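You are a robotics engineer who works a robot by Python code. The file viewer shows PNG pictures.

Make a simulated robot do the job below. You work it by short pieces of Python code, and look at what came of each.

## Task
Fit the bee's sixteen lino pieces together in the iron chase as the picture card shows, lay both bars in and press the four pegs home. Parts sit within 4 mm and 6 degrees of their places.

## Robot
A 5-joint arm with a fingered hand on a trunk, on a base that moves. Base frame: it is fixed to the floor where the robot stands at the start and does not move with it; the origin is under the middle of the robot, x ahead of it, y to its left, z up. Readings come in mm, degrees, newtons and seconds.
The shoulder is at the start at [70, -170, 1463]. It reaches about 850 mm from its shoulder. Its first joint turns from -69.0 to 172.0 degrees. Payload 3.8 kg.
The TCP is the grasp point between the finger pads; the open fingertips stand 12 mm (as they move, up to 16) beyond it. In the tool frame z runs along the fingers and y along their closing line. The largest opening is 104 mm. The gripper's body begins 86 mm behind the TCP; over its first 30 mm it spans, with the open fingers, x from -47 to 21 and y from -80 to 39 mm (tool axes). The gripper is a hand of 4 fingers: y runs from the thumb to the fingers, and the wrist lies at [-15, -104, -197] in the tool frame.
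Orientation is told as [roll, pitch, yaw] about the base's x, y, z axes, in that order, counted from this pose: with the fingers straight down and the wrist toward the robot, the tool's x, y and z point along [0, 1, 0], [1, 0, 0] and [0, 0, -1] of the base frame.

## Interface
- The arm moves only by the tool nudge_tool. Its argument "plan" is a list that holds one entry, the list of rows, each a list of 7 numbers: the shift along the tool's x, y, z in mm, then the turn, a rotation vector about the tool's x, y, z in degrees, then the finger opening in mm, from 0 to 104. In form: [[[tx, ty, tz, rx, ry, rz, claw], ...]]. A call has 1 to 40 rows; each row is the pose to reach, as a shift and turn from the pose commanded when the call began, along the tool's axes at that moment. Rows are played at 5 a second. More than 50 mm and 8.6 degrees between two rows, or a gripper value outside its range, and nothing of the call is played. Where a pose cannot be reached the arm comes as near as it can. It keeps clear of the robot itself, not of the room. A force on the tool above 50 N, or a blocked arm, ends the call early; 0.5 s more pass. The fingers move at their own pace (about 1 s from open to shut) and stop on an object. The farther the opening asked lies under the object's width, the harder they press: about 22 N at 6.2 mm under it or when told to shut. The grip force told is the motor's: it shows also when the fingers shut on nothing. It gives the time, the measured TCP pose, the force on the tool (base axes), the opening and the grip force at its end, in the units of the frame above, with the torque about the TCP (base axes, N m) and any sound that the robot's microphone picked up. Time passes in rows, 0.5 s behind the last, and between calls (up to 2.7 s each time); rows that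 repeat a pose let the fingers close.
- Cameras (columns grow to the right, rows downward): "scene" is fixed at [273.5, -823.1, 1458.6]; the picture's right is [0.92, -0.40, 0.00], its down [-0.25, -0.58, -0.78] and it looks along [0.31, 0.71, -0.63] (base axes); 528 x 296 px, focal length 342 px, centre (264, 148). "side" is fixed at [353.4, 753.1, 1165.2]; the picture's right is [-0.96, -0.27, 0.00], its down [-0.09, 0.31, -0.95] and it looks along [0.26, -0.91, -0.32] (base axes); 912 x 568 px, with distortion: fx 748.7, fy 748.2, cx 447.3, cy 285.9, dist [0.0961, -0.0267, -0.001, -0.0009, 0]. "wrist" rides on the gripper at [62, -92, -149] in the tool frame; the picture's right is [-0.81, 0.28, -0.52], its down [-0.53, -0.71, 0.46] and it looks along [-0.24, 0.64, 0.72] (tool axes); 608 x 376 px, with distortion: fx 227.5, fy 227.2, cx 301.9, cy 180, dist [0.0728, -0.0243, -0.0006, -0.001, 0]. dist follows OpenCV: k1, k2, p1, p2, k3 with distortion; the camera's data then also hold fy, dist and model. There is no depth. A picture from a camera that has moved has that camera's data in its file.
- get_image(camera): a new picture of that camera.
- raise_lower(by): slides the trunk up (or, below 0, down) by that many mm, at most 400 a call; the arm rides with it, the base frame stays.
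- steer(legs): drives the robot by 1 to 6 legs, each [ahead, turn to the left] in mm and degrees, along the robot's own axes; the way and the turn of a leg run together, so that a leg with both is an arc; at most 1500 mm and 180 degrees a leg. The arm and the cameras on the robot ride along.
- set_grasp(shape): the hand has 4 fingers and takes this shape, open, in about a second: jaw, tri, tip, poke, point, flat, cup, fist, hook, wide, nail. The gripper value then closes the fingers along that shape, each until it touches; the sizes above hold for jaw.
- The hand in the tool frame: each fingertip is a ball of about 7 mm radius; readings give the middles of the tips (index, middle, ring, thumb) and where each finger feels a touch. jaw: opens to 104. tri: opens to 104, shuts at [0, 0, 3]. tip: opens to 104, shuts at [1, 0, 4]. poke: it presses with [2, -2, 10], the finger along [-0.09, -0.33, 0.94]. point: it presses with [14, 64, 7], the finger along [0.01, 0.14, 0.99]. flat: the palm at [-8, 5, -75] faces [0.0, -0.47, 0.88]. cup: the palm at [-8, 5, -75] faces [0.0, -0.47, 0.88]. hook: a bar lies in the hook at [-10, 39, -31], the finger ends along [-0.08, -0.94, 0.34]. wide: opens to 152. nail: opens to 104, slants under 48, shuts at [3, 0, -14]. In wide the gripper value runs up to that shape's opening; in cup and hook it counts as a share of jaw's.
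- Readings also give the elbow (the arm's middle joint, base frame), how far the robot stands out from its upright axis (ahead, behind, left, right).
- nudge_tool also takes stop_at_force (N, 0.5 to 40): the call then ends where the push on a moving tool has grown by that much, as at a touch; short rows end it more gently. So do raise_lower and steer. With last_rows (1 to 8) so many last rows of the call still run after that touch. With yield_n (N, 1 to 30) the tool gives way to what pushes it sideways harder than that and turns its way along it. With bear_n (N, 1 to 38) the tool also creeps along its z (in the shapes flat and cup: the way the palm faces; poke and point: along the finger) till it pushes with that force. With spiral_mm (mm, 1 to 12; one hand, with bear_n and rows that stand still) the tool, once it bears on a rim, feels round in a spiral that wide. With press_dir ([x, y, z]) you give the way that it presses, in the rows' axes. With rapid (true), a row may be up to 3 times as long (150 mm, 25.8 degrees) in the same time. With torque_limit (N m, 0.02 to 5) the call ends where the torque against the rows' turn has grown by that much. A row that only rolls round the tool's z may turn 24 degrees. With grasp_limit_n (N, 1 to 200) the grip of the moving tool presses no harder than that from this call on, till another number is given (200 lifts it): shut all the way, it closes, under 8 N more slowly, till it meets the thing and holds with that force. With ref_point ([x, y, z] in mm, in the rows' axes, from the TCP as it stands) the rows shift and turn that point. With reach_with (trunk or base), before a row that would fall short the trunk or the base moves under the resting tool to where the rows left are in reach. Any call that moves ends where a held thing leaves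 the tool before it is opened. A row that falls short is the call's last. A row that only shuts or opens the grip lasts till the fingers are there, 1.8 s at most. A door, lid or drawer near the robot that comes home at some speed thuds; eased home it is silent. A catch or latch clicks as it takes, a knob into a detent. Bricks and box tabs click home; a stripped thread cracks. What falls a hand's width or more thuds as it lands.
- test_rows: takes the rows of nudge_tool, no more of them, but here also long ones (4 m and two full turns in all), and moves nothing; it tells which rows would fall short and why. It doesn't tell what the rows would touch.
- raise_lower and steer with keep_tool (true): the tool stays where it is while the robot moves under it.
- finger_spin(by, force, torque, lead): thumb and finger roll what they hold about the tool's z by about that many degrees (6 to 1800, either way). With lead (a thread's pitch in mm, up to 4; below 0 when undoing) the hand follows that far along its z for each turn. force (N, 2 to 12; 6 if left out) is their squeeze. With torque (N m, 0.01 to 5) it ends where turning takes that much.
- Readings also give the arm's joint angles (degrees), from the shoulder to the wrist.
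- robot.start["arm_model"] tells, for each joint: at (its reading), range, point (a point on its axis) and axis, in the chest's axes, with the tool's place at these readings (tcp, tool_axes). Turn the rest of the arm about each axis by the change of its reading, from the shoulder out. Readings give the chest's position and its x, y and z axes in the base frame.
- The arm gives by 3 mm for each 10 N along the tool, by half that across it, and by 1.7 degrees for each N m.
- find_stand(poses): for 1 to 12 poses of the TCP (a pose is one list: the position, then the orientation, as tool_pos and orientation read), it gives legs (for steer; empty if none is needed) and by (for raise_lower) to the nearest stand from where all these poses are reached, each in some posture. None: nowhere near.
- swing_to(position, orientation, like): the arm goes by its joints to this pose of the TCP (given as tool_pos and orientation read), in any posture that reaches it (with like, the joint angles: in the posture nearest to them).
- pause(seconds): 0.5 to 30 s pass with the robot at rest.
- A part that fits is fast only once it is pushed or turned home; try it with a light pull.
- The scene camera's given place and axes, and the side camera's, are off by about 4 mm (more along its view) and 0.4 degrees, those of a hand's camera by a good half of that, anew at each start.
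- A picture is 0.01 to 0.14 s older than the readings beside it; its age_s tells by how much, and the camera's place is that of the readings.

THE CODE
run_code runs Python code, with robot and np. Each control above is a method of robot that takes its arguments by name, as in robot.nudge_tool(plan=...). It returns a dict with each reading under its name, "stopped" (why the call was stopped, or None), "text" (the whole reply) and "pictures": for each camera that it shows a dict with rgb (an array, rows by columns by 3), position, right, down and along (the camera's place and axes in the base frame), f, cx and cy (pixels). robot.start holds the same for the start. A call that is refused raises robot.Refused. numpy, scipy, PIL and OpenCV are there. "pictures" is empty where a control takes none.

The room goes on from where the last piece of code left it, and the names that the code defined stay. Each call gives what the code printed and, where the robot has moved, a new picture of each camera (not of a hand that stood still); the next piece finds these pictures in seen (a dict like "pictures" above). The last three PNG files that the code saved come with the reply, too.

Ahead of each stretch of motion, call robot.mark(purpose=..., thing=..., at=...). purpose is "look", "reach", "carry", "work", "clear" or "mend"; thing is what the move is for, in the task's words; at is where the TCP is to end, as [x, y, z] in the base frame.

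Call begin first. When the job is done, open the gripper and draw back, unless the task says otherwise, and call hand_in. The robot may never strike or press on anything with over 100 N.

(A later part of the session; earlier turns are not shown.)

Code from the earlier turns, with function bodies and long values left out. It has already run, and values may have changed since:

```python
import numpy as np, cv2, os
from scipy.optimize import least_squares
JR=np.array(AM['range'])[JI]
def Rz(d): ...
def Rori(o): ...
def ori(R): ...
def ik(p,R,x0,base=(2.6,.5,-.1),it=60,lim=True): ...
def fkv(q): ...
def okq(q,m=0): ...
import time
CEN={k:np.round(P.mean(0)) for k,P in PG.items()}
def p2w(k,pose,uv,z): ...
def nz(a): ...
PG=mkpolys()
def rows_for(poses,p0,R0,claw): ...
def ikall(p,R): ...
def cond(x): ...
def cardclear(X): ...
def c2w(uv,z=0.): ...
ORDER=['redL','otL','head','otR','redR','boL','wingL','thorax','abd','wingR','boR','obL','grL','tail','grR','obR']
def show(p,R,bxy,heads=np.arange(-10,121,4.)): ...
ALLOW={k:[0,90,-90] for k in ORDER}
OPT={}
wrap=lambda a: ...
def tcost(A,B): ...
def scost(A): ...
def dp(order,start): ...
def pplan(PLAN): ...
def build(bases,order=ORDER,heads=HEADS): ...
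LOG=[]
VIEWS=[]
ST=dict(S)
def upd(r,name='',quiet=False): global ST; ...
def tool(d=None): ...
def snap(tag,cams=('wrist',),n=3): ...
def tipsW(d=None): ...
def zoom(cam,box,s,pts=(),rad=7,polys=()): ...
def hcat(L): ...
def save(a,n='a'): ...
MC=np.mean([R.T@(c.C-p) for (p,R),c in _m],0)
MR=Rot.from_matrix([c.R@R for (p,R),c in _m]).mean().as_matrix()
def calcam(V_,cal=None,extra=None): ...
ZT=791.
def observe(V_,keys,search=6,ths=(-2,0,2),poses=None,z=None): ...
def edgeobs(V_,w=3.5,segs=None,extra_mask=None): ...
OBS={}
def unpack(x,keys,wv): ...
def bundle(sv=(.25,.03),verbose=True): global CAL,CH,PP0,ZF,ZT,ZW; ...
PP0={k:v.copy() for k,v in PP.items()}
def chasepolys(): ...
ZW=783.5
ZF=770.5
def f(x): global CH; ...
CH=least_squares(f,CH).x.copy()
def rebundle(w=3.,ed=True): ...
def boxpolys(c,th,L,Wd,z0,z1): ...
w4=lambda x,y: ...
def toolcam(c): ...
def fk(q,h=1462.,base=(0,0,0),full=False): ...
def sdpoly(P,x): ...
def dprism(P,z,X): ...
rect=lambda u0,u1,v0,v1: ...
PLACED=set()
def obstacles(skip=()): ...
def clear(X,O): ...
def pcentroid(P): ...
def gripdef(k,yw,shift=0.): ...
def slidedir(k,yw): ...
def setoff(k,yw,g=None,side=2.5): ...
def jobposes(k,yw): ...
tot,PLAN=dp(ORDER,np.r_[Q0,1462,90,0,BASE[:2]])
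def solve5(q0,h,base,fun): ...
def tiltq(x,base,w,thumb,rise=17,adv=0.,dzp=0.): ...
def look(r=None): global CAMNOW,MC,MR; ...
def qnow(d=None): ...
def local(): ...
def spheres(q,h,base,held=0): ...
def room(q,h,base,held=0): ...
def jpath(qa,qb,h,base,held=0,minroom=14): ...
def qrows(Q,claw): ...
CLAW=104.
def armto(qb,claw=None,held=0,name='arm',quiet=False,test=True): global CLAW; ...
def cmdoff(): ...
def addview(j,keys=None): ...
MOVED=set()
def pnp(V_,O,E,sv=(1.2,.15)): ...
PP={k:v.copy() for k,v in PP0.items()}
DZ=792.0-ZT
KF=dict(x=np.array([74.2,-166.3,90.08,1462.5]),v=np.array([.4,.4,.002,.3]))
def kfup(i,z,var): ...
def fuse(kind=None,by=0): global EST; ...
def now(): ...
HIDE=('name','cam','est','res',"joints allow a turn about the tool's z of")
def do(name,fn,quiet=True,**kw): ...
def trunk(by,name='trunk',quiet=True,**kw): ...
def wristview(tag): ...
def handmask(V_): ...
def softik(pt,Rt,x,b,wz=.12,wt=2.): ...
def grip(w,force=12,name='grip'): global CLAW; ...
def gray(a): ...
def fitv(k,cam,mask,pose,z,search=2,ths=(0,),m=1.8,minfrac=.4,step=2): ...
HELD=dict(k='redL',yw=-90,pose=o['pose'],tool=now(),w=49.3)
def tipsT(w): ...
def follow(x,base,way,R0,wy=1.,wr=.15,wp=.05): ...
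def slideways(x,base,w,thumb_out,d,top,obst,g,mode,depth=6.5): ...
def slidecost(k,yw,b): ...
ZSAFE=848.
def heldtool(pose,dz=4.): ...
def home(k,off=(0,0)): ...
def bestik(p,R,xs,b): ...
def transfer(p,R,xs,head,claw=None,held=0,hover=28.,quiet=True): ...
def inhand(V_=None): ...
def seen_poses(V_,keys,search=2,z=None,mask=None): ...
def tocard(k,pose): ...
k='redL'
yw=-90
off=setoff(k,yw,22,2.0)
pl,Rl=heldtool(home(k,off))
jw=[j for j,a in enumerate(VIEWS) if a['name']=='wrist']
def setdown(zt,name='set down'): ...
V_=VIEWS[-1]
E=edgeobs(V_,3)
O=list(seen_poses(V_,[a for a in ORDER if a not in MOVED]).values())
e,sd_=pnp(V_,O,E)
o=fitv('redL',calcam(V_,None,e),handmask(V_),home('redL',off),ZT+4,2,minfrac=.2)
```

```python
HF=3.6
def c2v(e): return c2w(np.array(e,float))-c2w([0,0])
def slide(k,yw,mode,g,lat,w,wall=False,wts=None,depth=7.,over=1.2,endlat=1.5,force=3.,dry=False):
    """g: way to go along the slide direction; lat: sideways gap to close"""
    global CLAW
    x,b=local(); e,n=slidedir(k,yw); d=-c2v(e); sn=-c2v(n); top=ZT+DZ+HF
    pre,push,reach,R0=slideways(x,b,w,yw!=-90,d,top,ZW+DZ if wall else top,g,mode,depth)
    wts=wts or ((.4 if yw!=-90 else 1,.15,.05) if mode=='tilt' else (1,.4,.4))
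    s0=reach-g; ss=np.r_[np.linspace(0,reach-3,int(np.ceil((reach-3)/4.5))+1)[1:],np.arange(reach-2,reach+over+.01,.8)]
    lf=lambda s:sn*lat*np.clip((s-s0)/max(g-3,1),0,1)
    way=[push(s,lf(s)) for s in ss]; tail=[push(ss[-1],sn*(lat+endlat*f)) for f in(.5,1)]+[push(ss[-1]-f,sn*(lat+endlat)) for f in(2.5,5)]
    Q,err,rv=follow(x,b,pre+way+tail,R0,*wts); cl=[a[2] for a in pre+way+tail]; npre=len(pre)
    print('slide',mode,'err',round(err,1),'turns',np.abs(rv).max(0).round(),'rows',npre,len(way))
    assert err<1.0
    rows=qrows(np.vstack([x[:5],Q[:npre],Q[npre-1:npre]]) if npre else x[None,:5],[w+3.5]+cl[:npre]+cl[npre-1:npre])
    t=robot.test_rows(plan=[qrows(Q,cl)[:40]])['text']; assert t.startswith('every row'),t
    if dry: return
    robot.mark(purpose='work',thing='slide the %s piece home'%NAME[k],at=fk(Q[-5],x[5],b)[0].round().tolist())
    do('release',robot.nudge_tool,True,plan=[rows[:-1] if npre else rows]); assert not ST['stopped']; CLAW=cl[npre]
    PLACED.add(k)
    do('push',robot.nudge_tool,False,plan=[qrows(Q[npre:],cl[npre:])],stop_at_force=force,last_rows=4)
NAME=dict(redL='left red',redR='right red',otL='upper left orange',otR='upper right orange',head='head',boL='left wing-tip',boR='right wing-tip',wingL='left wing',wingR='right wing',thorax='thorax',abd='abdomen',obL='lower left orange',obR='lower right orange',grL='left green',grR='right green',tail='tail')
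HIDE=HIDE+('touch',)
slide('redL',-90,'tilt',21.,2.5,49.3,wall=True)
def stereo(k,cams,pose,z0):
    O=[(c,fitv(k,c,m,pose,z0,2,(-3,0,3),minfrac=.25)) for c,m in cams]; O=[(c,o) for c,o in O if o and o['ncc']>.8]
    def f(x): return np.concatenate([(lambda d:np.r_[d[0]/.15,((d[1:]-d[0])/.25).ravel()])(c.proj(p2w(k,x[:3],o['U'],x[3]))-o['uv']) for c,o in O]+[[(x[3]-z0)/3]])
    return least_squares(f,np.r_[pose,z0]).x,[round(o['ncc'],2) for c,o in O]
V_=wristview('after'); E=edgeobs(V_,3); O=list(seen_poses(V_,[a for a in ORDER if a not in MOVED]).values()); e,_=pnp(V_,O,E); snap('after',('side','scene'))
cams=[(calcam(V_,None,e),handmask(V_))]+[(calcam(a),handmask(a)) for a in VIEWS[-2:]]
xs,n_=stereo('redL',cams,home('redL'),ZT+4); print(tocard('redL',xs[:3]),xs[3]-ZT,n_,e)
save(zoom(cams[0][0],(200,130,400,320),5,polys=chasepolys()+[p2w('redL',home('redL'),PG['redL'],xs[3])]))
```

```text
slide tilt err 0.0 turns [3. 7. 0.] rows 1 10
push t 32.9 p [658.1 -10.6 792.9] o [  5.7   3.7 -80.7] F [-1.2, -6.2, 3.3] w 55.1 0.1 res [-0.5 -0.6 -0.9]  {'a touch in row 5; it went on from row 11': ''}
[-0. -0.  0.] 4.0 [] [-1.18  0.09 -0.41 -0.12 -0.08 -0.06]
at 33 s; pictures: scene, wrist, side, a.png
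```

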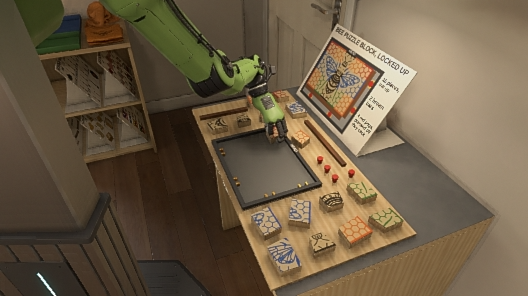

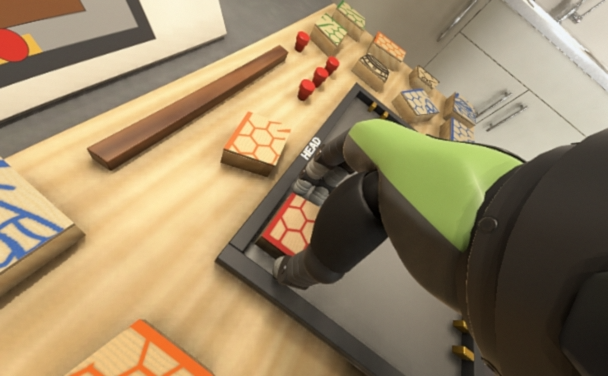

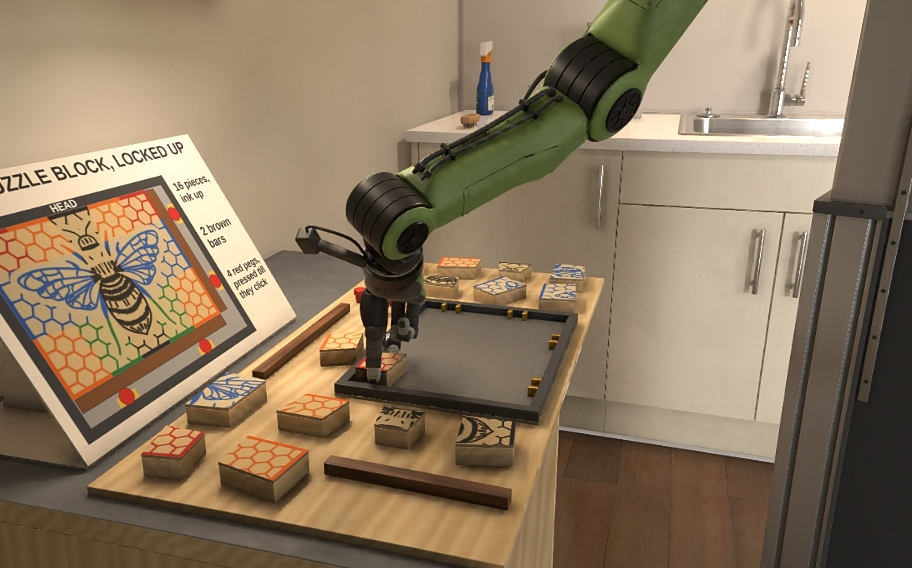

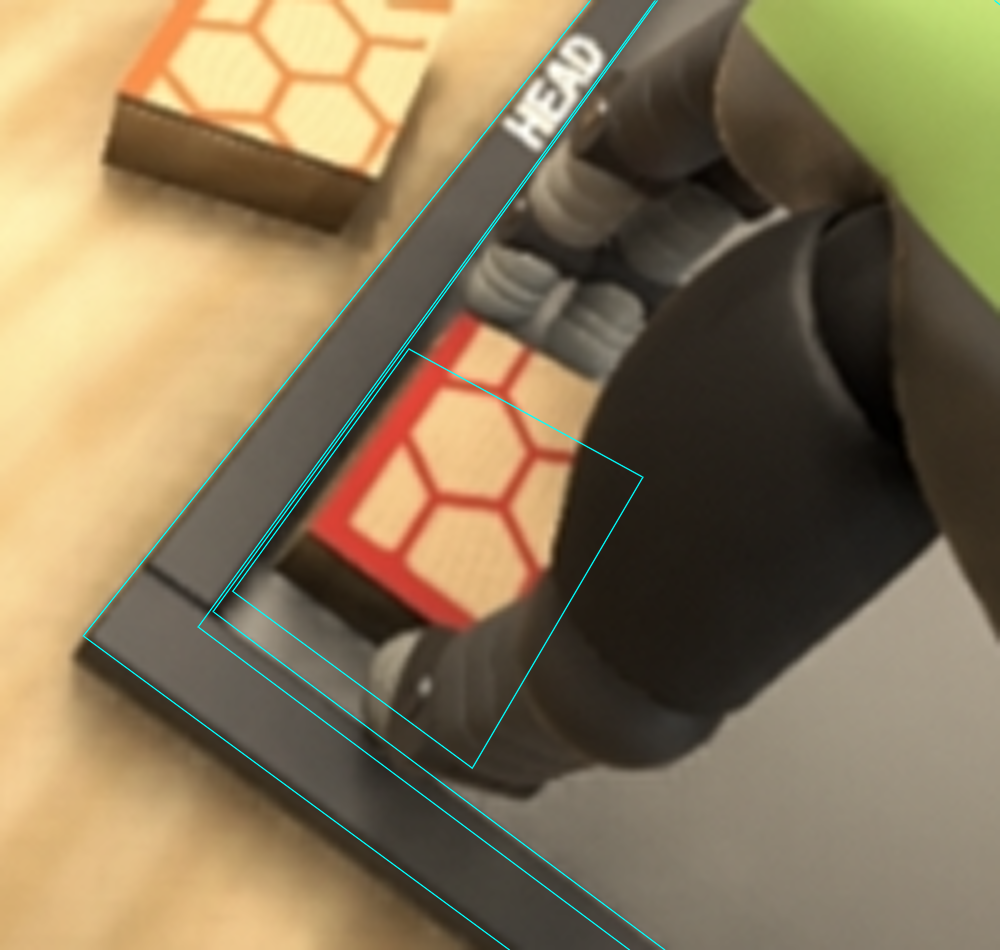

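```python
for d in LOG[-3:]:
    p,R=d['est']; print(d['name'],p,ori(R),d['wrist_force'],d['torque'],d['gripper_width'],d.get('touch'),d['fingertips']); 
    print('   tips',(p+np.array(d['fingertips'])@R.T).round(1).tolist(),[None if t is None else (p+R@t).round(1) for t in d.get('touch',[])])
print(c2w([0,20]))
cams_=cams; xs,n_=stereo('redL',cams,home('redL',(16,1)),ZT+4); print(tocard('redL',xs[:3]),xs[3]-ZT,n_)
p,R=now(); X=p+tipsT(55)@R.T; c=cams[1][0]; uv=c.proj(X); c2=cams[2][0]; uv2=c2.proj(X)
save(hcat([zoom(c,(*(uv.min(0)-[45,35]),*(uv.max(0)+[40,35])),9,X),zoom(c2,(*(uv2.min(0)-[18,18]),*(uv2.max(0)+[18,18])),12,X)]))
```

```text
set down [656.33 -16.37 792.74] [  0.41   0.95 -80.89] [-0.7, 0.1, 1.1] [-0.04, 0.02, 0.02] 43.9 [[8.6, 23.6, 4.5], [-9.4, 24.2, 4.6], None, [-1.0, -25.0, 2.9]] [[8.1, 29.8, 3.6], [-8.6, 29.5, 4.0], [-25.0, -3.6, -65.9], [0.6, -31.2, 4.0]]
   tips [[669.1, -44.5, 788.7], [652.5, -46.8, 788.2], [630.8, -17.9, 858.5], [652.0, 14.6, 789.3]] [array([668.6, -38.2, 787.9]), array([650.9, -41.7, 787.7]), None, array([651.4,   8.2, 790.2])]
release [655.65 -16.95 794.89] [  7.95   4.09 -80.67] [-0.2, -0.4, -0.5] [0.02, 0.02, 0.0] 52.4 None [[7.9, 33.0, 4.0], [-8.7, 32.9, 4.1], [-24.7, -6.7, -56.6], [1.0, -33.8, 3.5]]
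   tips [[669.2, -47.9, 789.7], [653.0, -50.3, 787.3], [623.3, -19.3, 847.9], [651.6, 16.8, 794.0]] []
push [658.14 -10.58 792.92] [  5.65   3.73 -80.67] [-1.2, -6.2, 3.3] [0.04, 0.0, 0.05] 55.1 [None, None, None, [3.3, -39.9, 11.2]] [[8.3, 34.2, 3.7], [-8.7, 32.9, 4.1], [-25.3, -7.6, -55.4], [0.3, -36.0, 3.3]]
   tips [[672.2, -42.7, 787.8], [655.3, -44.0, 785.9], [627.2, -11.4, 845.9], [652.9, 25.2, 792.0]] [None, None, None, array([655.9,  30.1, 784.7])]
[661.19  29.04   0.  ]
[12.72  2.78 -0.07] 4.000000000021714 [0.9]
at 33 s; pictures: a.png
```

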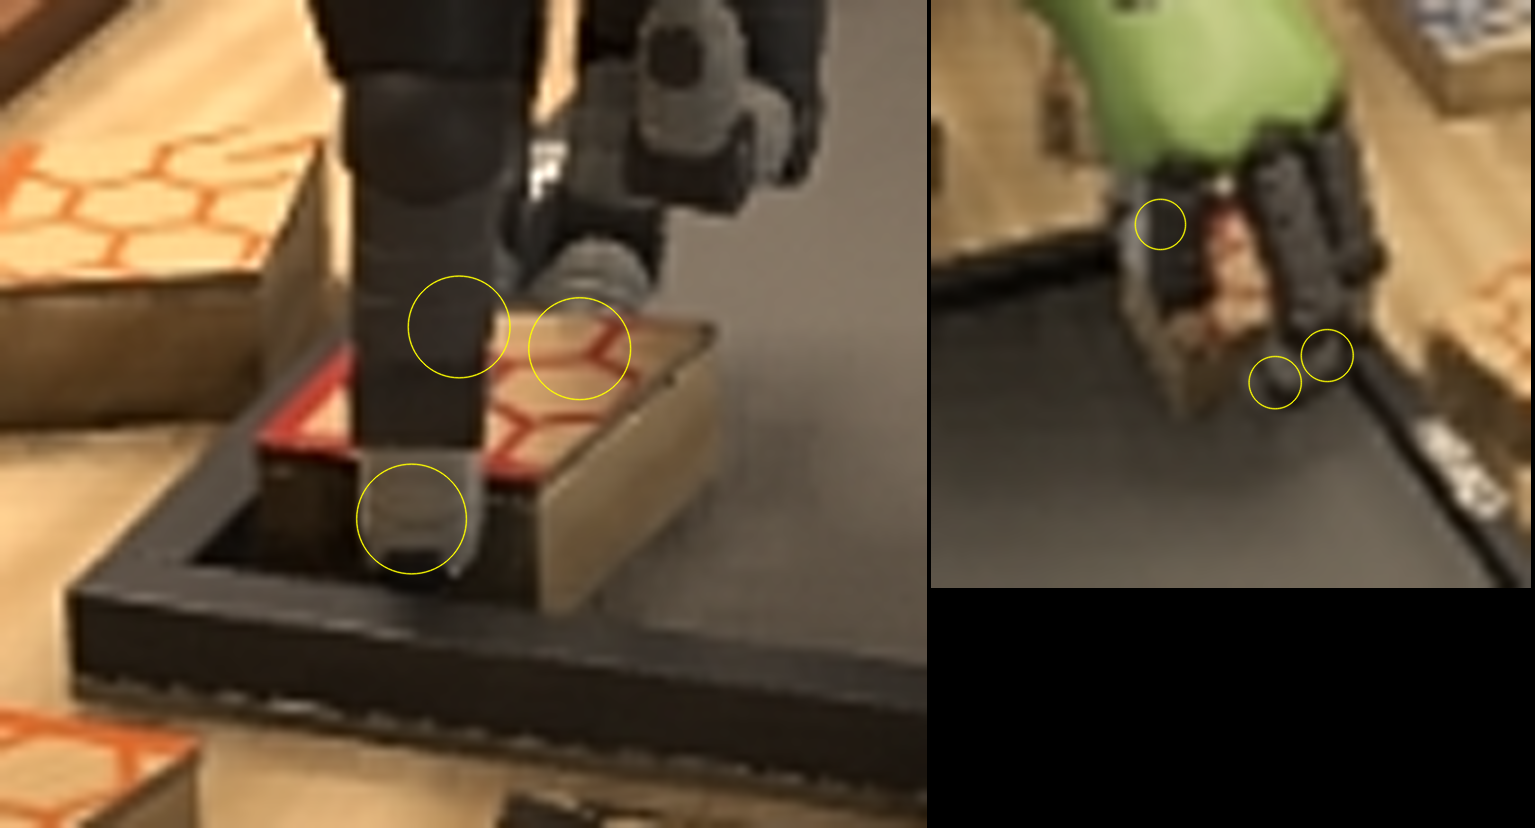

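```python
DZ=-0.2
def tipsT(w): return np.array([[8.3,w/2+6.7,3.6],[-8.6,w/2+6.6,4.0],[0.2,-w/2-7.8,3.3]])
robot.mark(purpose='mend',thing='slide the left red piece home',at=[658,6,795])
x,b=local(); p0,R0=now(); w1=55.; CLAW=w1; F0=(p0+tipsT(w1)@R0.T)[:2].mean(0); d=-c2v([1,0]); sn=-c2v([0,1]); zc=ZW+13; F1=np.r_[F0[:2],789.]
Rv=Rori([0,0,ori(R0)[2]])
Q,err,rv=follow(x,b,[('F',F0-d*2,w1,None),('F',F1-d*2,w1,zc-2),('F',F1,w1,zc)],Rv,1,.15,.05); print(err,rv)
do('ease',robot.nudge_tool,False,plan=[qrows(Q,w1)]); print(ST.get('touch'))
V_=wristview('eased'); E=edgeobs(V_,3); O=list(seen_poses(V_,[a for a in ORDER if a not in MOVED]).values()); e,_=pnp(V_,O,E)
o=fitv('redL',calcam(V_,None,e),handmask(V_),home('redL',(12,3)),ZT+HF,4,minfrac=.2); print(tocard('redL',o['pose']),o['ncc'],e); p,R=now(); print((p+tipsT(w1)@R.T).round(1))
def chasecheck():
    s=snap('chk',('side','scene')); out=[]
    for V_ in VIEWS[-2:]:
        E=edgeobs(V_,2.5); out.append((calcam(V_),E))
    def f(d):
        r=[]
        for cam,E in out:
            X=c2w(np.array([q[0] for q in E])+d[:2],0); X[:,2]=[ZW if q[1]=='W' else ZF for q in E]; r.append(((cam.proj(X)-np.array([q[2] for q in E]))*np.array([q[3] for q in E])).sum(1))
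        return np.concatenate(r)
    return least_squares(f,np.zeros(2),loss='cauchy',f_scale=.3).x
print('chase moved',chasecheck())
```

```text
0.041610946832747686 [[ 1.48  0.08 -0.  ]
 [ 5.15  9.33 -0.07]
 [ 6.83 11.85 -0.07]]
Traceback (most recent call last):
  File "code38", line 8, in <module>
    do('ease',robot.nudge_tool,False,plan=[qrows(Q,w1)]); print(ST.get('touch'))
    ~~^^^^^^^^^^^^^^^^^^^^^^^^^^^^^^^^^^^^^^^^^^^^^^^^^^
  File "code30", line 27, in do
    r=fn(**kw); upd(r,name,True); look(r); fuse('trunk' if 'by' in kw else 'base' if 'legs' in kw else None,kw.get('by',0)); p,R=now(); d=ST
Refused: row 2 steps farther than a row can; nothing moved
at 33 s; pictures: scene, wrist, side
```

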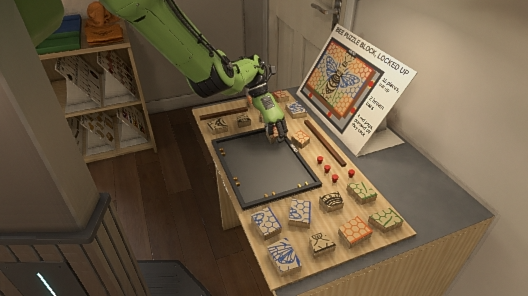

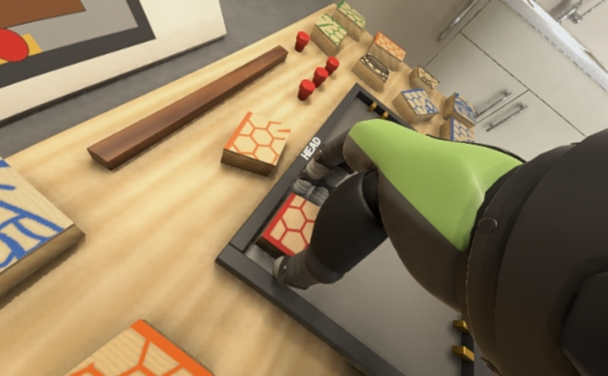

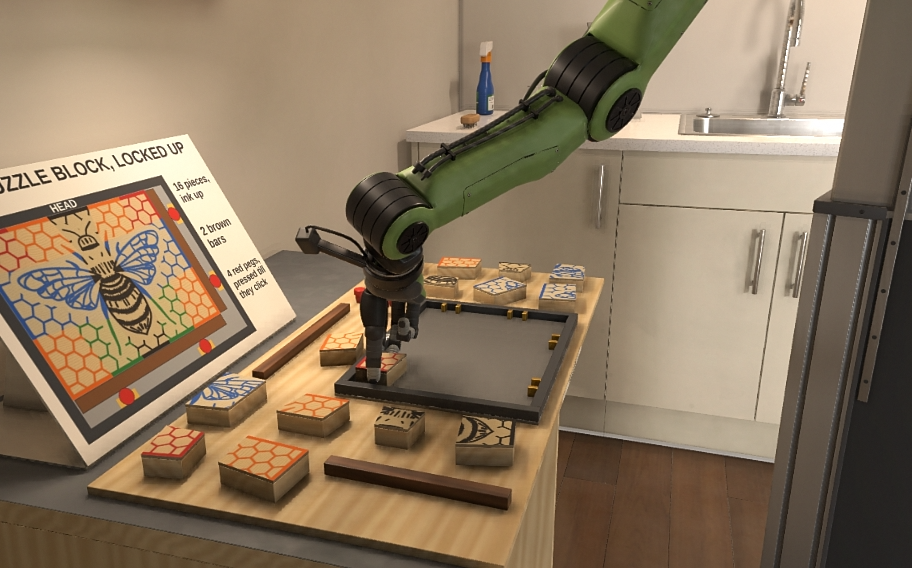

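```python
zt=(p0+tipsT(w1)@R0.T)[2,2]
Q,err,rv=follow(x,b,[('F',F0-d*2.5,w1,zt+1),('F',(F0+F1)/2-d*2.5,w1,(zt+zc)/2+.5),('F',F1-d*1.5,w1,zc),('F',F1,w1,zc)],R0,1,.15,.05); print(err,rv)
do('ease',robot.nudge_tool,False,plan=[qrows(Q,w1)]); print(ST.get('touch'))
V_=wristview('eased'); E=edgeobs(V_,3); O=list(seen_poses(V_,[a for a in ORDER if a not in MOVED]).values()); e,_=pnp(V_,O,E)
o=fitv('redL',calcam(V_,None,e),handmask(V_),home('redL',(12,3)),ZT+HF,4,minfrac=.2); print(tocard('redL',o['pose']),o['ncc'],e); p,R=now(); print((p+tipsT(w1)@R.T).round(1))
def chasecheck():
    s=snap('chk',('side','scene')); out=[]
    for V_ in VIEWS[-2:]:
        E=edgeobs(V_,2.5); out.append((calcam(V_),E))
    def f(d):
        r=[]
        for cam,E in out:
            X=c2w(np.array([q[0] for q in E])+d[:2],0); X[:,2]=[ZW if q[1]=='W' else ZF for q in E]; r.append(((cam.proj(X)-np.array([q[2] for q in E]))*np.array([q[3] for q in E])).sum(1))
        return np.concatenate(r)
    return least_squares(f,np.zeros(2),loss='cauchy',f_scale=.3).x
print('chase moved',chasecheck())
```

```text
0.02248901823122651 [[ 0.81  2.47 -0.02]
 [ 1.95  4.69 -0.04]
 [ 3.12  6.55 -0.04]
 [ 3.12  6.33 -0.04]]
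ease t 34.3 p [657.5 -10.9 796.5] o [ 12.2   6.9 -80.3] F [-0.4, -0.8, 0.4] w 56.0 0.0 res [-0.4  0.3 -1.5]  
None
[13.28  2.86  0.02] 0.9532998893511551 [-1.15  0.62 -0.72 -0.13 -0.08 -0.03]
[[671.9 -42.7 790.6]
 [655.6 -44.8 786.7]
 [652.4  24.2 797.6]]
chase moved [ 0.09 -0.1 ]
at 34 s; pictures: scene, wrist, side
```

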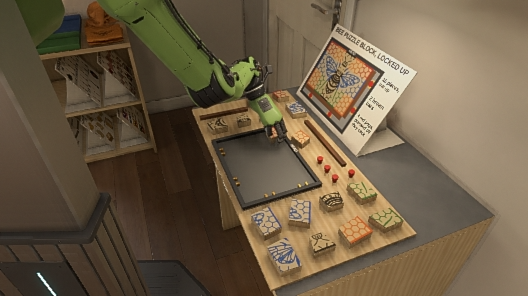

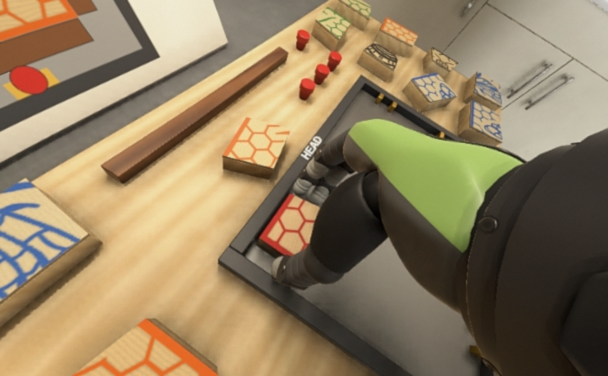

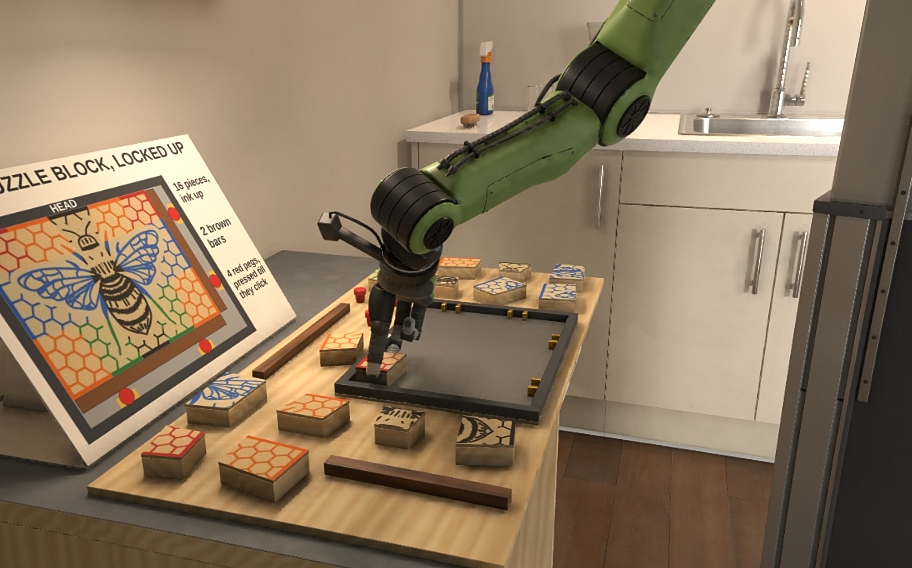

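```python
def trailing(k,yw,shift=0.):
    """point on the side that is pushed (card mm) and its outward normal"""
    P=PG[k]; e,n=slidedir(k,yw); i=2 if yw==0 else 1; t=P[(i+1)%4]-P[i]; m=np.array([t[1],-t[0]])/np.linalg.norm(t)
    g=pcentroid(P)+n*shift; return g+e*((P[i]-g)@m/(e@m)),m
def pushway(k,yw,dg,w,zp,zo,r,pose,goal,P0,shift=0.,over=1.0,endlat=1.5,fast=4.):
    c,m=trailing(k,yw,shift); e,n=slidedir(k,yw); d=-c2v(e); sn=-c2v(n)
    A=p2w(k,pose,c+m*r,zp); B=p2w(k,goal,c+m*r,zp); L=(B-A)@d; lat=(B-A)@sn
    at=lambda s:A+d*s+sn*lat*np.clip(s/max(L-2.5,1),0,1)
    way=[]; s0=min((P0-A)@d,-1.)
    if np.linalg.norm(P0-at(s0))>1.2: way.append(at(s0*.6)); s0*=.6
    ss=np.r_[np.linspace(s0,L-4,max(int(np.ceil((L-4-s0)/fast)),1)+1)[1:],L-2.5,np.arange(L-1.4,L+over+.01,.8)]
    way+=[at(s) for s in ss]; E=way[-1]; way+=[E+sn*endlat/2,E+sn*endlat,E+sn*endlat-d*3,E+sn*endlat-d*6]
    return [(dg,P,w,zo) for P in way],L,lat
def runpush(k,way,wts,Rref=None,force=3.):
    x,b=local(); Q,err,rv=follow(x,b,way,now()[1] if Rref is None else Rref,*wts); assert err<1.2,err
    rows=qrows(Q,CLAW); t=robot.test_rows(plan=[rows])['text']; assert t.startswith('every row'),t
    do('push',robot.nudge_tool,False,plan=[rows],stop_at_force=force,last_rows=4); print('   rows',len(rows)-4,'turns',np.abs(rv).max(0).round())
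def digit(dg,w=None):
    p,R=now(); X=p+tipsT(CLAW if w is None else w)@R.T; return X[2] if dg=='T' else X[:2].mean(0)
def locate(V_,k=None,guess=None,search=4):
    """camera placed by the things at rest; then piece k"""
    E=edgeobs(V_,3,extra_mask=piecemask(V_)); rest=[a for a in ORDER if a!=k and (a not in MOVED or a in PLACED)]; O=list(seen_poses(V_,rest).values()); e,sd_=pnp(V_,O,E); cam=calcam(V_,None,e)
    o=fitv(k,cam,handmask(V_),guess,ZT+HF,search,(-4,0,4),minfrac=.2) if k else None
    return cam,e,o
def piecemask(V_):
    cam=calcam(V_); m=np.zeros(cam.img.shape[:2],np.uint8)
    for k in PLACED|({HELD['k']} if HELD else set()):
        ps=PP[k] if k in PLACED else home(k,(10,10)); g=14 if k==HELD.get('k') else 3
        P=CEN[k]+(PG[k]-CEN[k])*(1+g/22); X=np.vstack([p2w(k,ps,P,ZT+HF),p2w(k,ps,P,ZF)])
        if (((X-cam.C)@cam.R[2])>20).all(): cv2.fillConvexPoly(m,cv2.convexHull(np.clip(cam.proj(X),-2000,3000).astype(np.int32)),1)
    return m>0
def pnp(V_,O,E,sv=(.7,.09)):
    def res(e):
        cam=calcam(V_,None,e); a=[]
        for o in O:
            pl_=o['k'] in PLACED; d=cam.proj(p2w(o['k'],PP[o['k']],o['U'],ZT+HF*pl_))-o['uv']; a.append(np.r_[d[0]/(.35 if pl_ else .2),((d[1:]-d[0])/.3).ravel()])
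        if E:
            X=c2w(np.array([q[0] for q in E]),0); X[:,2]=[ZW if q[1]=='W' else ZF for q in E]; a.append(((cam.proj(X)-np.array([q[2] for q in E]))*np.array([q[3] for q in E])).sum(1)/.5)
        return np.concatenate(a+[e/np.repeat(sv,3)])
    r=least_squares(res,np.zeros(6),loss='soft_l1',f_scale=1.2); return r.x,None
def seen_poses(V_,keys,search=0,z=None,mask=None):
    cam=calcam(V_); m=handmask(V_) if mask is None else mask; out={}
    for k in keys:
        o=fitv(k,cam,m,PP[k],ZT+(HF if k in PLACED else 0),search,minfrac=.4)
        if o and o['ncc']>.85: out[k]=o
    return out
PP['redL']=o['pose']
way,L,lat=pushway('redL',-90,'F',CLAW,788.8,ZW+13,6.7,o['pose']-np.r_[e[:2]*.5,0],home('redL'),digit('F'),shift=1.5); print(L,lat)
runpush('redL',way,(1,.15,.05)); print(ST.get('touch'))
V_=wristview('after'); cam,e,o=locate(V_,'redL',home('redL')); print(tocard('redL',o['pose']),o['ncc'],e)
save(zoom(cam,(200,130,400,320),4,polys=chasepolys()+[p2w('redL',home('redL'),PG['redL'],ZT+HF)]))
```

```text
13.576761408703856 2.2705058214169647
push t 38.3 p [653.3  -0.5 798.2] o [ 12.1   7.9 -79.9] F [-0.5, 0.1, -0.8] w 56.3 0.0 res [-0.5  0.9 -0.2]  
   rows 9 turns [2. 0. 0.]
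None
[ 1.45  2.57 -1.62] 0.8789589340525745 [-0.46  0.35  0.37  0.03 -0.03 -0.  ]
at 38 s; pictures: scene, wrist, side, a.png
```

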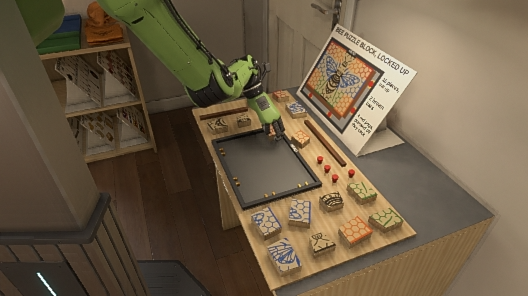

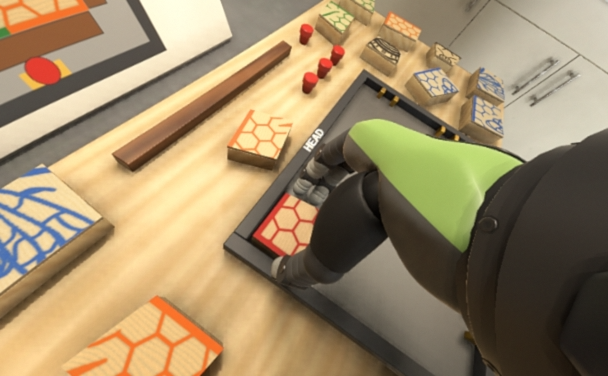

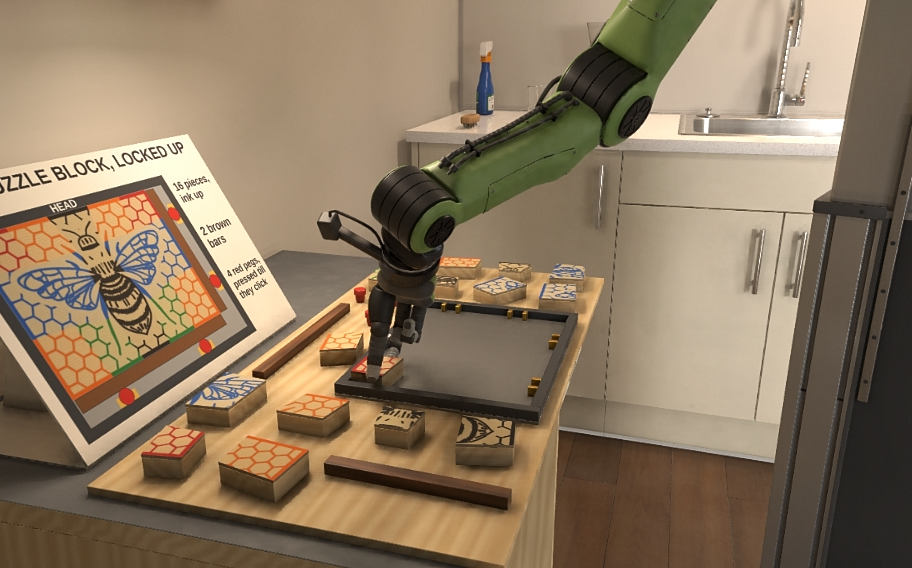

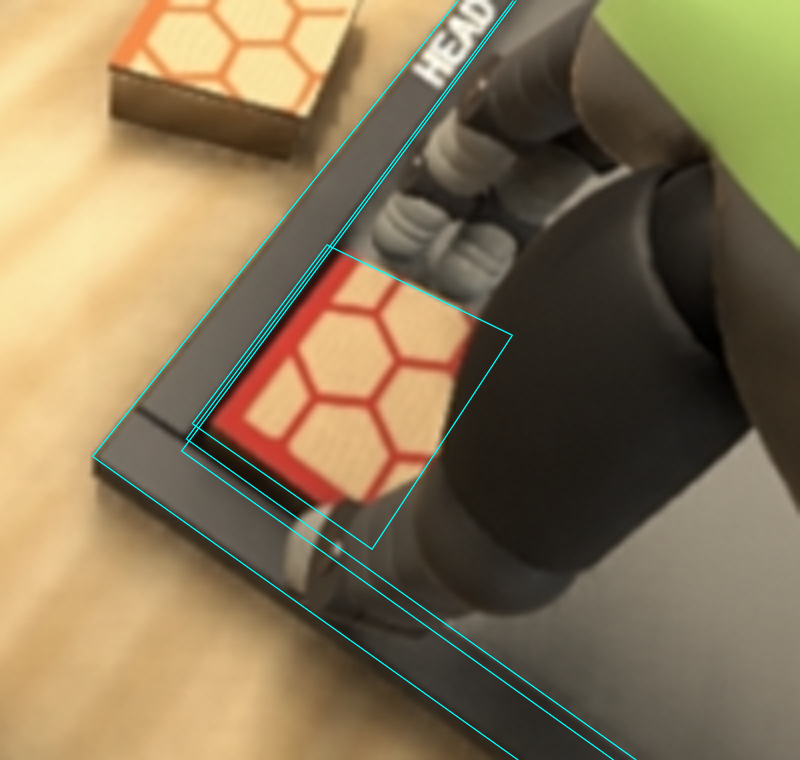

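```python
PP['redL']=o['pose']; d=-c2v([1,0]); sn=-c2v([0,1]); F0=digit('F'); F0[2]=788.8
P=[F0+d*s+sn*.25*max(s-4,0) for s in(3,5,6,7,7.8,8.6,9.4,10.2,11,11.8)]; E_=P[-1]; P+=[E_+sn*1.8,E_+sn*3.6,E_+sn*3.6-d*3,E_+sn*3.6-d*6]
runpush('redL',[('F',a,CLAW,ZW+13) for a in P],(1,.15,.05),force=2.5); print(ST.get('touch'))
V_=wristview('after'); cam,e,o=locate(V_,'redL',home('redL'),2); print(tocard('redL',o['pose']),o['ncc'],e)
save(zoom(cam,(200,130,400,320),4,polys=chasepolys()+[p2w('redL',home('redL'),PG['redL'],ZT+HF)]))
```

```text
push t 42.1 p [657.   6. 797.] o [ 12.1   8.5 -80. ] F [0.0, -0.4, 0.8] w 53.6 0.0 res [ 0.   0.5 -0.1]  {'a touch in row 11; it went on from row 12': ''}
   rows 10 turns [1. 0. 0.]
[None, [-9.2, 26.4, 5.5], None, None]
[-0.47  2.31 -0.32] 0.8688526882424387 [-0.3   0.23  0.51 -0.01 -0.01 -0.02]
at 42 s; pictures: scene, wrist, side, a.png
```

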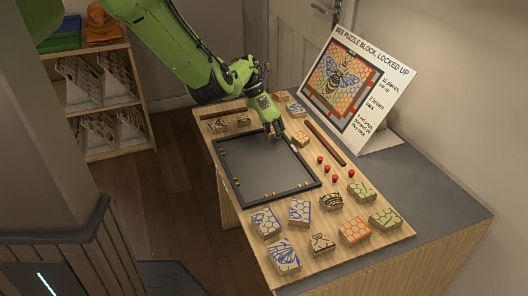

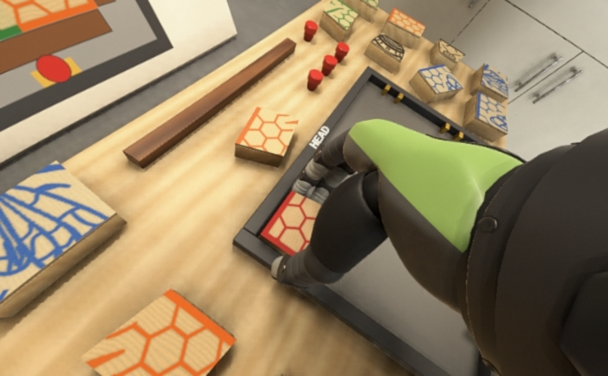

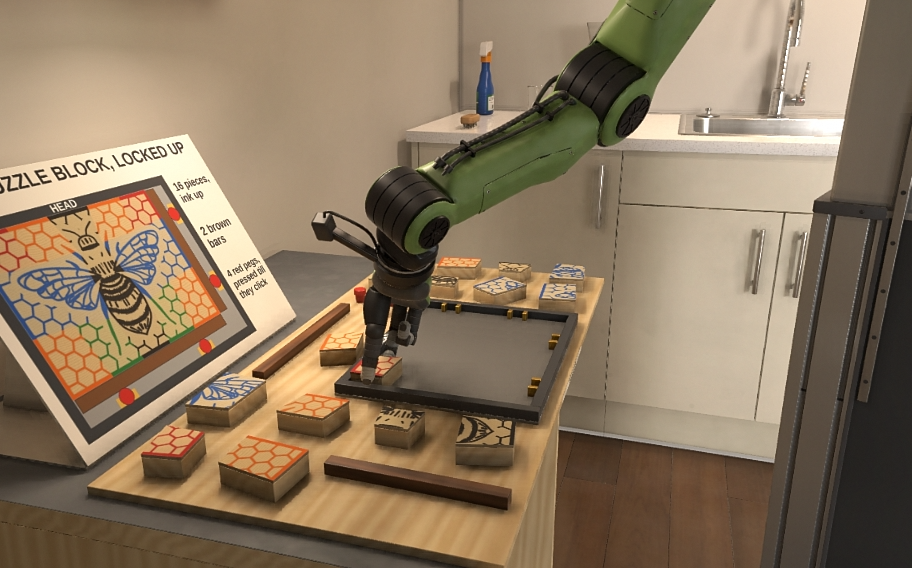

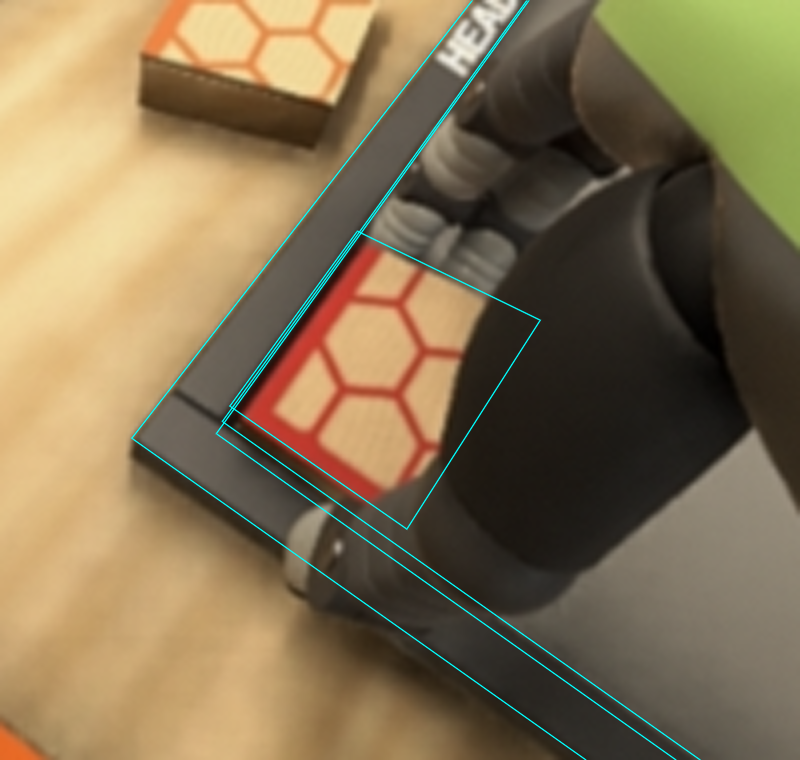

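```python
PP['redL']=o['pose']; HELD={}
REST=['otL','redR','head','otR','boL','obL','grL','wingL','thorax','abd','wingR','boR','tail','grR','obR']
ALLOW.update(otL=[90,-90],redR=[-90],head=[0],otR=[0],boL=[90,-90],obL=[90,-90],grL=[0],wingL=[-90],thorax=[0,90,-90],abd=[0,90],wingR=[90],boR=[0],tail=[90],grR=[90],obR=[90])
DIRECT={'redR':(1.2,1.5),'head':(2,2),'otR':(0,2),'boL':(2,3.5),'obL':(2,2),'grL':(2,0)}
def gapof(k,yw): return 20. if k=='obR' else 24. if yw==-90 else 27.
def offs(k,yw): return np.array(DIRECT[k],float) if k in DIRECT else setoff(k,yw,gapof(k,yw),2.)
def jobposes(k,yw):
    c,a,w,_=gripdef(k,yw); z=ZT+DZ-5.5+3.7
    return (p2w(k,PP[k],c,z),Rori([0,0,PP[k][2]+a])),(c2w(c+offs(k,yw),z+HF),Rori([0,0,CH[2]+a]))
def options(p,R,bxy,heads,hmax=1456):
    out=[]
    for ph in heads:
        Rb=Rz(ph); pr=Rb.T@(p-[bxy[0],bxy[1],0])
        if not -110<np.degrees(np.arctan2(pr[1],pr[0]))<0: continue
        for x in ikall(pr,Rb.T@R):
            q=x[:5]
            if not(okq(q,4) and 880<x[5]<hmax and q[1]>2 and 15<q[2]<138 and abs(q[3])<110): continue
            _,_,E,W=fkv(q); E=Rb@E+[*bxy,x[5]]; W=Rb@W+[*bxy,x[5]]
            if E[2]<930 or min(cardclear(E),cardclear(W),cardclear((E+W)/2),cardclear(p+R@MC)+35)<85: continue
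            c=cond(x)
            if c<1.2: out.append(np.r_[x,ph,c])
    return np.array(out).reshape(-1,8)
def tiltway(x,base,k,yw,w1,zo,zp=None):
    p0,R0=fk(x[:5],x[5],base); X0=p0+tipsT(w1)@R0.T; th=yw!=-90; dg='T' if th else 'F'; Po,Pi=(X0[2],X0[:2].mean(0)) if th else (X0[:2].mean(0),X0[2])
    a=Pi-Po; a[2]=0; L=np.linalg.norm(a); a/=L; zp=Po[2] if zp is None else zp; n=4; way=[]
    for s in np.arange(1,n+1)/n:
        zi=Pi[2]+(zo-Pi[2])*s; z_=Po[2]+(zp-Po[2])*s; way.append((dg,np.r_[(Po+a*(L-np.sqrt(L*L-(zi-z_)**2)))[:2],z_],w1,zi))
    return way,dg,R0
def tiltcost(k,yw,b):
    base=np.r_[b[8:10],b[6]]; w=gripdef(k,yw)[2]+4.5; way,dg,R0=tiltway(b[:6],base,k,yw,w,ZT+HF+12.5); d=-c2v(slidedir(k,yw)[0]); P=way[-1][1]
    Q,err,rv=follow(b[:6],base,way[1::2]+[(dg,P+d*s,w,way[-1][3]) for s in(15,31)],R0,.4 if dg=='T' else 1,.15,.05); m=np.abs(rv).max(0)
    return 300*err+3*max(m[0]-17,0)+2*m[1]+4*m[2]+4*max(10-np.minimum(Q-JR[:,0],JR[:,1]-Q).min(),0),err,m
def build(bxy,order,heads=np.arange(-20,131,2.)):
    for k in order:
        for yw in ALLOW[k]:
            for j,(p,R) in enumerate(jobposes(k,yw)):
                o=options(p,R,bxy,heads)
                if j==1 and len(o)>14: o=o[o[:,6]%4==0]
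                o=np.c_[o,np.tile(bxy,(len(o),1)),np.zeros(len(o))]
                if j==1 and k not in DIRECT: o[:,10]=[tiltcost(k,yw,b)[0] for b in o]
                OPT[k,yw,j]=o
_sc=scost
def scost(A): return _sc(A)+(A[:,10]/2 if A.shape[1]>10 else 0)
t0=time.time(); build(KF['x'][:2],REST); print(time.time()-t0)
for k in REST: print(k,[(yw,len(OPT[k,yw,0]),len(OPT[k,yw,1]),int(OPT[k,yw,1][:,10].min()) if len(OPT[k,yw,1]) else None) for yw in ALLOW[k]])
x,b=local(); tot,PLAN=dp(REST,np.r_[x,b[2],0,KF['x'][:2],0]); pplan(PLAN)
for k,yw,a,b in PLAN:
    if k not in DIRECT: print(k,tiltcost(k,yw,b)[1:])
```

```text
36.549274921417236
otL [(90, 29, 16, 3), (-90, 7, 5, 59)]
redR [(-90, 12, 4, 0)]
head [(0, 6, 12, 0)]
otR [(0, 2, 10, 0)]
boL [(90, 20, 16, 0), (-90, 0, 3, 0)]
obL [(90, 10, 13, 0), (-90, 7, 2, 0)]
grL [(0, 22, 15, 0)]
wingL [(-90, 13, 2, 36)]
thorax [(0, 32, 9, 549), (90, 4, 17, 29), (-90, 18, 2, 58)]
abd [(0, 7, 13, 882), (90, 18, 15, 20)]
wingR [(90, 8, 18, 4)]
boR [(0, 8, 11, 114)]
tail [(90, 29, 16, 10)]
grR [(90, 6, 15, 20)]
obR [(90, 30, 16, 15)]
otL      90 [ -58   99   65   50   62 1180   68] 0.25 [  74 -165    0] | [ -58   88   83   24   62 1261   68] 0.2 [  74 -165    9]
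redR    -90 [ -52  104   41   54   97 1056   88] 0.48 [  74 -165    0] | [  10   27   60  -98  131 1388   52] 0.36 [  74 -165    0]
head      0 [  -5   32   75  -90  120 1389   32] 0.37 [  74 -165    0] | [ -35   45   85  -51  104 1395   76] 0.42 [  74 -165    0]
otR       0 [  43   32   25 -103  140 1277   76] 0.46 [  74 -165    0] | [ -20   38   93  -57   75 1361   56] 0.4 [  74 -165    0]
boL      90 [ -50   51  102  -62  124 1353   56] 0.36 [  74 -165    0] | [ -49  114  111    0   89 1148   56] 0.2 [  74 -165    0]
obL      90 [  10   37   81 -101  101 1261   28] 0.37 [  74 -165    0] | [ -52  105  122  -15   82 1181   60] 0.24 [  74 -165    0]
grL       0 [ -56   81   42   59   67 1200   60] 0.3 [  74 -165    0] | [ -40   43  120  -91  119 1301   80] 0.33 [  74 -165    0]
wingL   -90 [ -47   59  116  -41   76 1290   22] 0.81 [  74 -165    0] | [  17   20   50 -100  148 1417   60] 0.41 [  74 -165   36]
thorax  -90 [ -22   40   87  -66   99 1377   90] 0.37 [  74 -165    0] | [   4   25   70 -102  135 1391   60] 0.41 [  74 -165   62]
abd      90 [ -40   50   73  -31  104 1400   60] 1.12 [  74 -165    0] | [ -57   73  101    0   59 1305   64] 0.2 [  74 -165   37]
wingR    90 [  26   33   61  -67   54 1250   64] 0.43 [  74 -165    0] | [ -53  114  106   17   67 1167   40] 0.19 [  74 -165   74]
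boR       0 [ -55  123  115   20   54 1155   16] 0.2 [  74 -165    0] | [ -15   26  121  -77   44 1253   34] 0.53 [  74 -165  114]
tail     90 [ -52  105  117   -9   81 1183   74] 0.22 [  74 -165    0] | [ -53  110  122   -2   68 1176   44] 0.21 [  74 -165   62]
grR      90 [  27   41   47  -89  101 1262   36] 0.47 [  74 -165    0] | [ -51  112  125   -7   74 1162   36] 0.22 [  74 -165   55]
obR      90 [ -54  112   82    7  114 1144   80] 0.21 [  74 -165    0] | [ -56   41   68   26   37 1425   80] 0.16 [  74 -165   15]
otL (np.float64(0.0038787188055380284), array([15.21,  3.71,  0.32]))
wingL (np.float64(0.02571798594408392), array([14.59, 14.23,  0.11]))
thorax (np.float64(0.05289083943955575), array([17.72, 22.12,  0.09]))
abd (np.float64(0.017420203273331936), array([16.75, 12.85,  1.54]))
wingR (np.float64(0.018364531299880582), array([25.51, 18.2 ,  1.87]))
boR (np.float64(0.17478419585995653), array([12.41, 14.63,  8.15]))
tail (np.float64(0.009996752326173919), array([29.78,  8.55,  1.04]))
grR (np.float64(0.009729329093261185), array([27.87,  8.41,  0.77]))
obR (np.float64(0.005957958737326408), array([15.58,  5.46,  0.67]))
at 42 s; pictures: none, as the robot has not moved
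```

```python
DZ=0.
def fetch(k,yw,xs,head,depth=5.5,extra=14.,force=12,shift=0.):
    global HELD
    c,a,w,_=gripdef(k,yw,shift); zg=ZT+DZ-depth+3.7; HELD={}
    tgt=lambda ps:(p2w(k,ps,c,zg),Rori([0,0,ps[2]+a]))
    pg,Rg=tgt(PP[k]); cl=clear(pg+tipsT(w+extra)@Rg.T,obstacles([k])); assert cl[0]>3,cl
    robot.mark(purpose='reach',thing='the %s piece'%NAME[k],at=pg.round().tolist())
    transfer(pg,Rg,xs,head,claw=w+extra)
    V_=wristview('hover '+k); o=fitv(k,calcam(V_),handmask(V_),PP[k],ZT,2,minfrac=.3); assert o and o['ncc']>.8,o
    dp_=o['pose']-PP[k]; assert np.abs(dp_).max()<3.5,dp_
    pg,Rg=tgt(PP[k]+.7*dp_); p,R=now(); er=Rg.T@(p-pg); ey=wrap(ori(R)[2]-ori(Rg)[2]); print('hover: seen',dp_.round(1),round(o['ncc'],2),'error',er[:2].round(1),round(ey,1))
    if abs(er[0])>2.5 or abs(er[1])>1.6 or abs(ey)>2:
        x,b=local(); armto(softik(np.r_[pg[:2],p[2]-3],Rg,x,b,.25),name='trim',test=False,quiet=True)
    trunk(zg-now()[0][2],'onto',True,stop_at_force=4); assert not ST['stopped']
    grip(w,force); t=ST.get('touch'); assert t and all(t[i] is not None for i in(0,1,3)),t
    V_=wristview('held '+k); o=fitv(k,calcam(V_),handmask(V_),PP[k],ZT,2,(-3,0,3),minfrac=.2); assert o and o['ncc']>.8,o
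    print('held: moved',(o['pose']-PP[k]).round(1),round(o['ncc'],2),'touch',t,'depth',round(ZT+DZ-now()[0][2]+3.7,1))
    HELD=dict(k=k,yw=yw,pose=o['pose'],tool=now(),w=w-.6); MOVED.add(k)
def grip(w,force=12,name='grip'):
    global CLAW
    CLAW=max(w-8,0); do(name,robot.nudge_tool,False,plan=[[[0,0,0,0,0,0,CLAW]]],grasp_limit_n=force)
def armto(qb,claw=None,held=0,name='arm',quiet=False,test=True):
    global CLAW
    x,b=local(); Q,info=jpath(x[:5],qb,x[5],b,held); c1=CLAW if claw is None else claw
    if 0<abs(c1-CLAW)<3.2: c1=CLAW if c1<CLAW else CLAW+3.3
    cl=[c1]*len(Q)
    assert info['room']>2 or np.abs(qb-x[:5]).max()<6 or info['room']>=min(room(x[:5],x[5],b,held),room(qb,x[5],b,held))-1,info
    rows=qrows(Q,cl)
    if test:
        t=robot.test_rows(plan=[rows[:40]])['text']; assert t.startswith('every row'),(t,info)
    for i in range(0,len(Q),40):
        do(name,robot.nudge_tool,True,plan=[qrows(Q[i:i+40],cl[i:i+40])]); assert not ST['stopped']
    CLAW=c1
    if not quiet: print(name,'t',ST['t'],info,'dq',np.abs(qnow()-qb).max().round(1))
def fixed_poses(keys,show=True):
    """poses of placed pieces from the two fixed cameras"""
    snap('fix',('side','scene'),4); cams=[(calcam(a),handmask(a)) for a in VIEWS[-2:]]; out={}
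    for k in keys:
        xs,n_=stereo(k,cams,PP[k],ZT+HF); out[k]=(xs,n_)
        if show: print(k,tocard(k,xs[:3]).round(1),round(xs[3]-ZT,1),n_)
    return out
PL={p[0]:p for p in PLAN}
k,yw,a,b_=PL['otL']; fetch(k,yw,a,a[6]); fixed_poses(['redL'])
```

```text
Traceback (most recent call last):
  File "code43", line 44, in <module>
    k,yw,a,b_=PL['otL']; fetch(k,yw,a,a[6]); fixed_poses(['redL'])
                         ~~~~~^^^^^^^^^^^^^
  File "code43", line 9, in fetch
    transfer(pg,Rg,xs,head,claw=w+extra)
    ~~~~~~~~^^^^^^^^^^^^^^^^^^^^^^^^^^^^
  File "code33", line 20, in transfer
    armto(xb[:5],claw,held,quiet=False)
    ~~~~~^^^^^^^^^^^^^^^^^^^^^^^^^^^^^^
  File "code43", line 31, in armto
    t=robot.test_rows(plan=[rows[:40]])['text']; assert t.startswith('every row'),(t,info)
                                                        ~~~~~~~~~~~~^^^^^^^^^^^^^
AssertionError: ("would fall short: row 27 (row 27: the arm can't take that pose from this posture; short by 17.0 mm and 351.0 degrees; another posture of the arm reaches the last pose; with reach_with the robot looks for a place from which the rows are in reach)\nfingertips at the last pose, as now bent (base frame): [[707.0, -32.0, 1045.0], [722.0, -26.0, 1046.0], [754.0, -57.0, 1104.0], [741.0, -93.0, 1046.0]]", {'room': 30, 'tilt': 17, 'length': 235, 'rows': 29})
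at 43 s; pictures: scene, wrist, side
```

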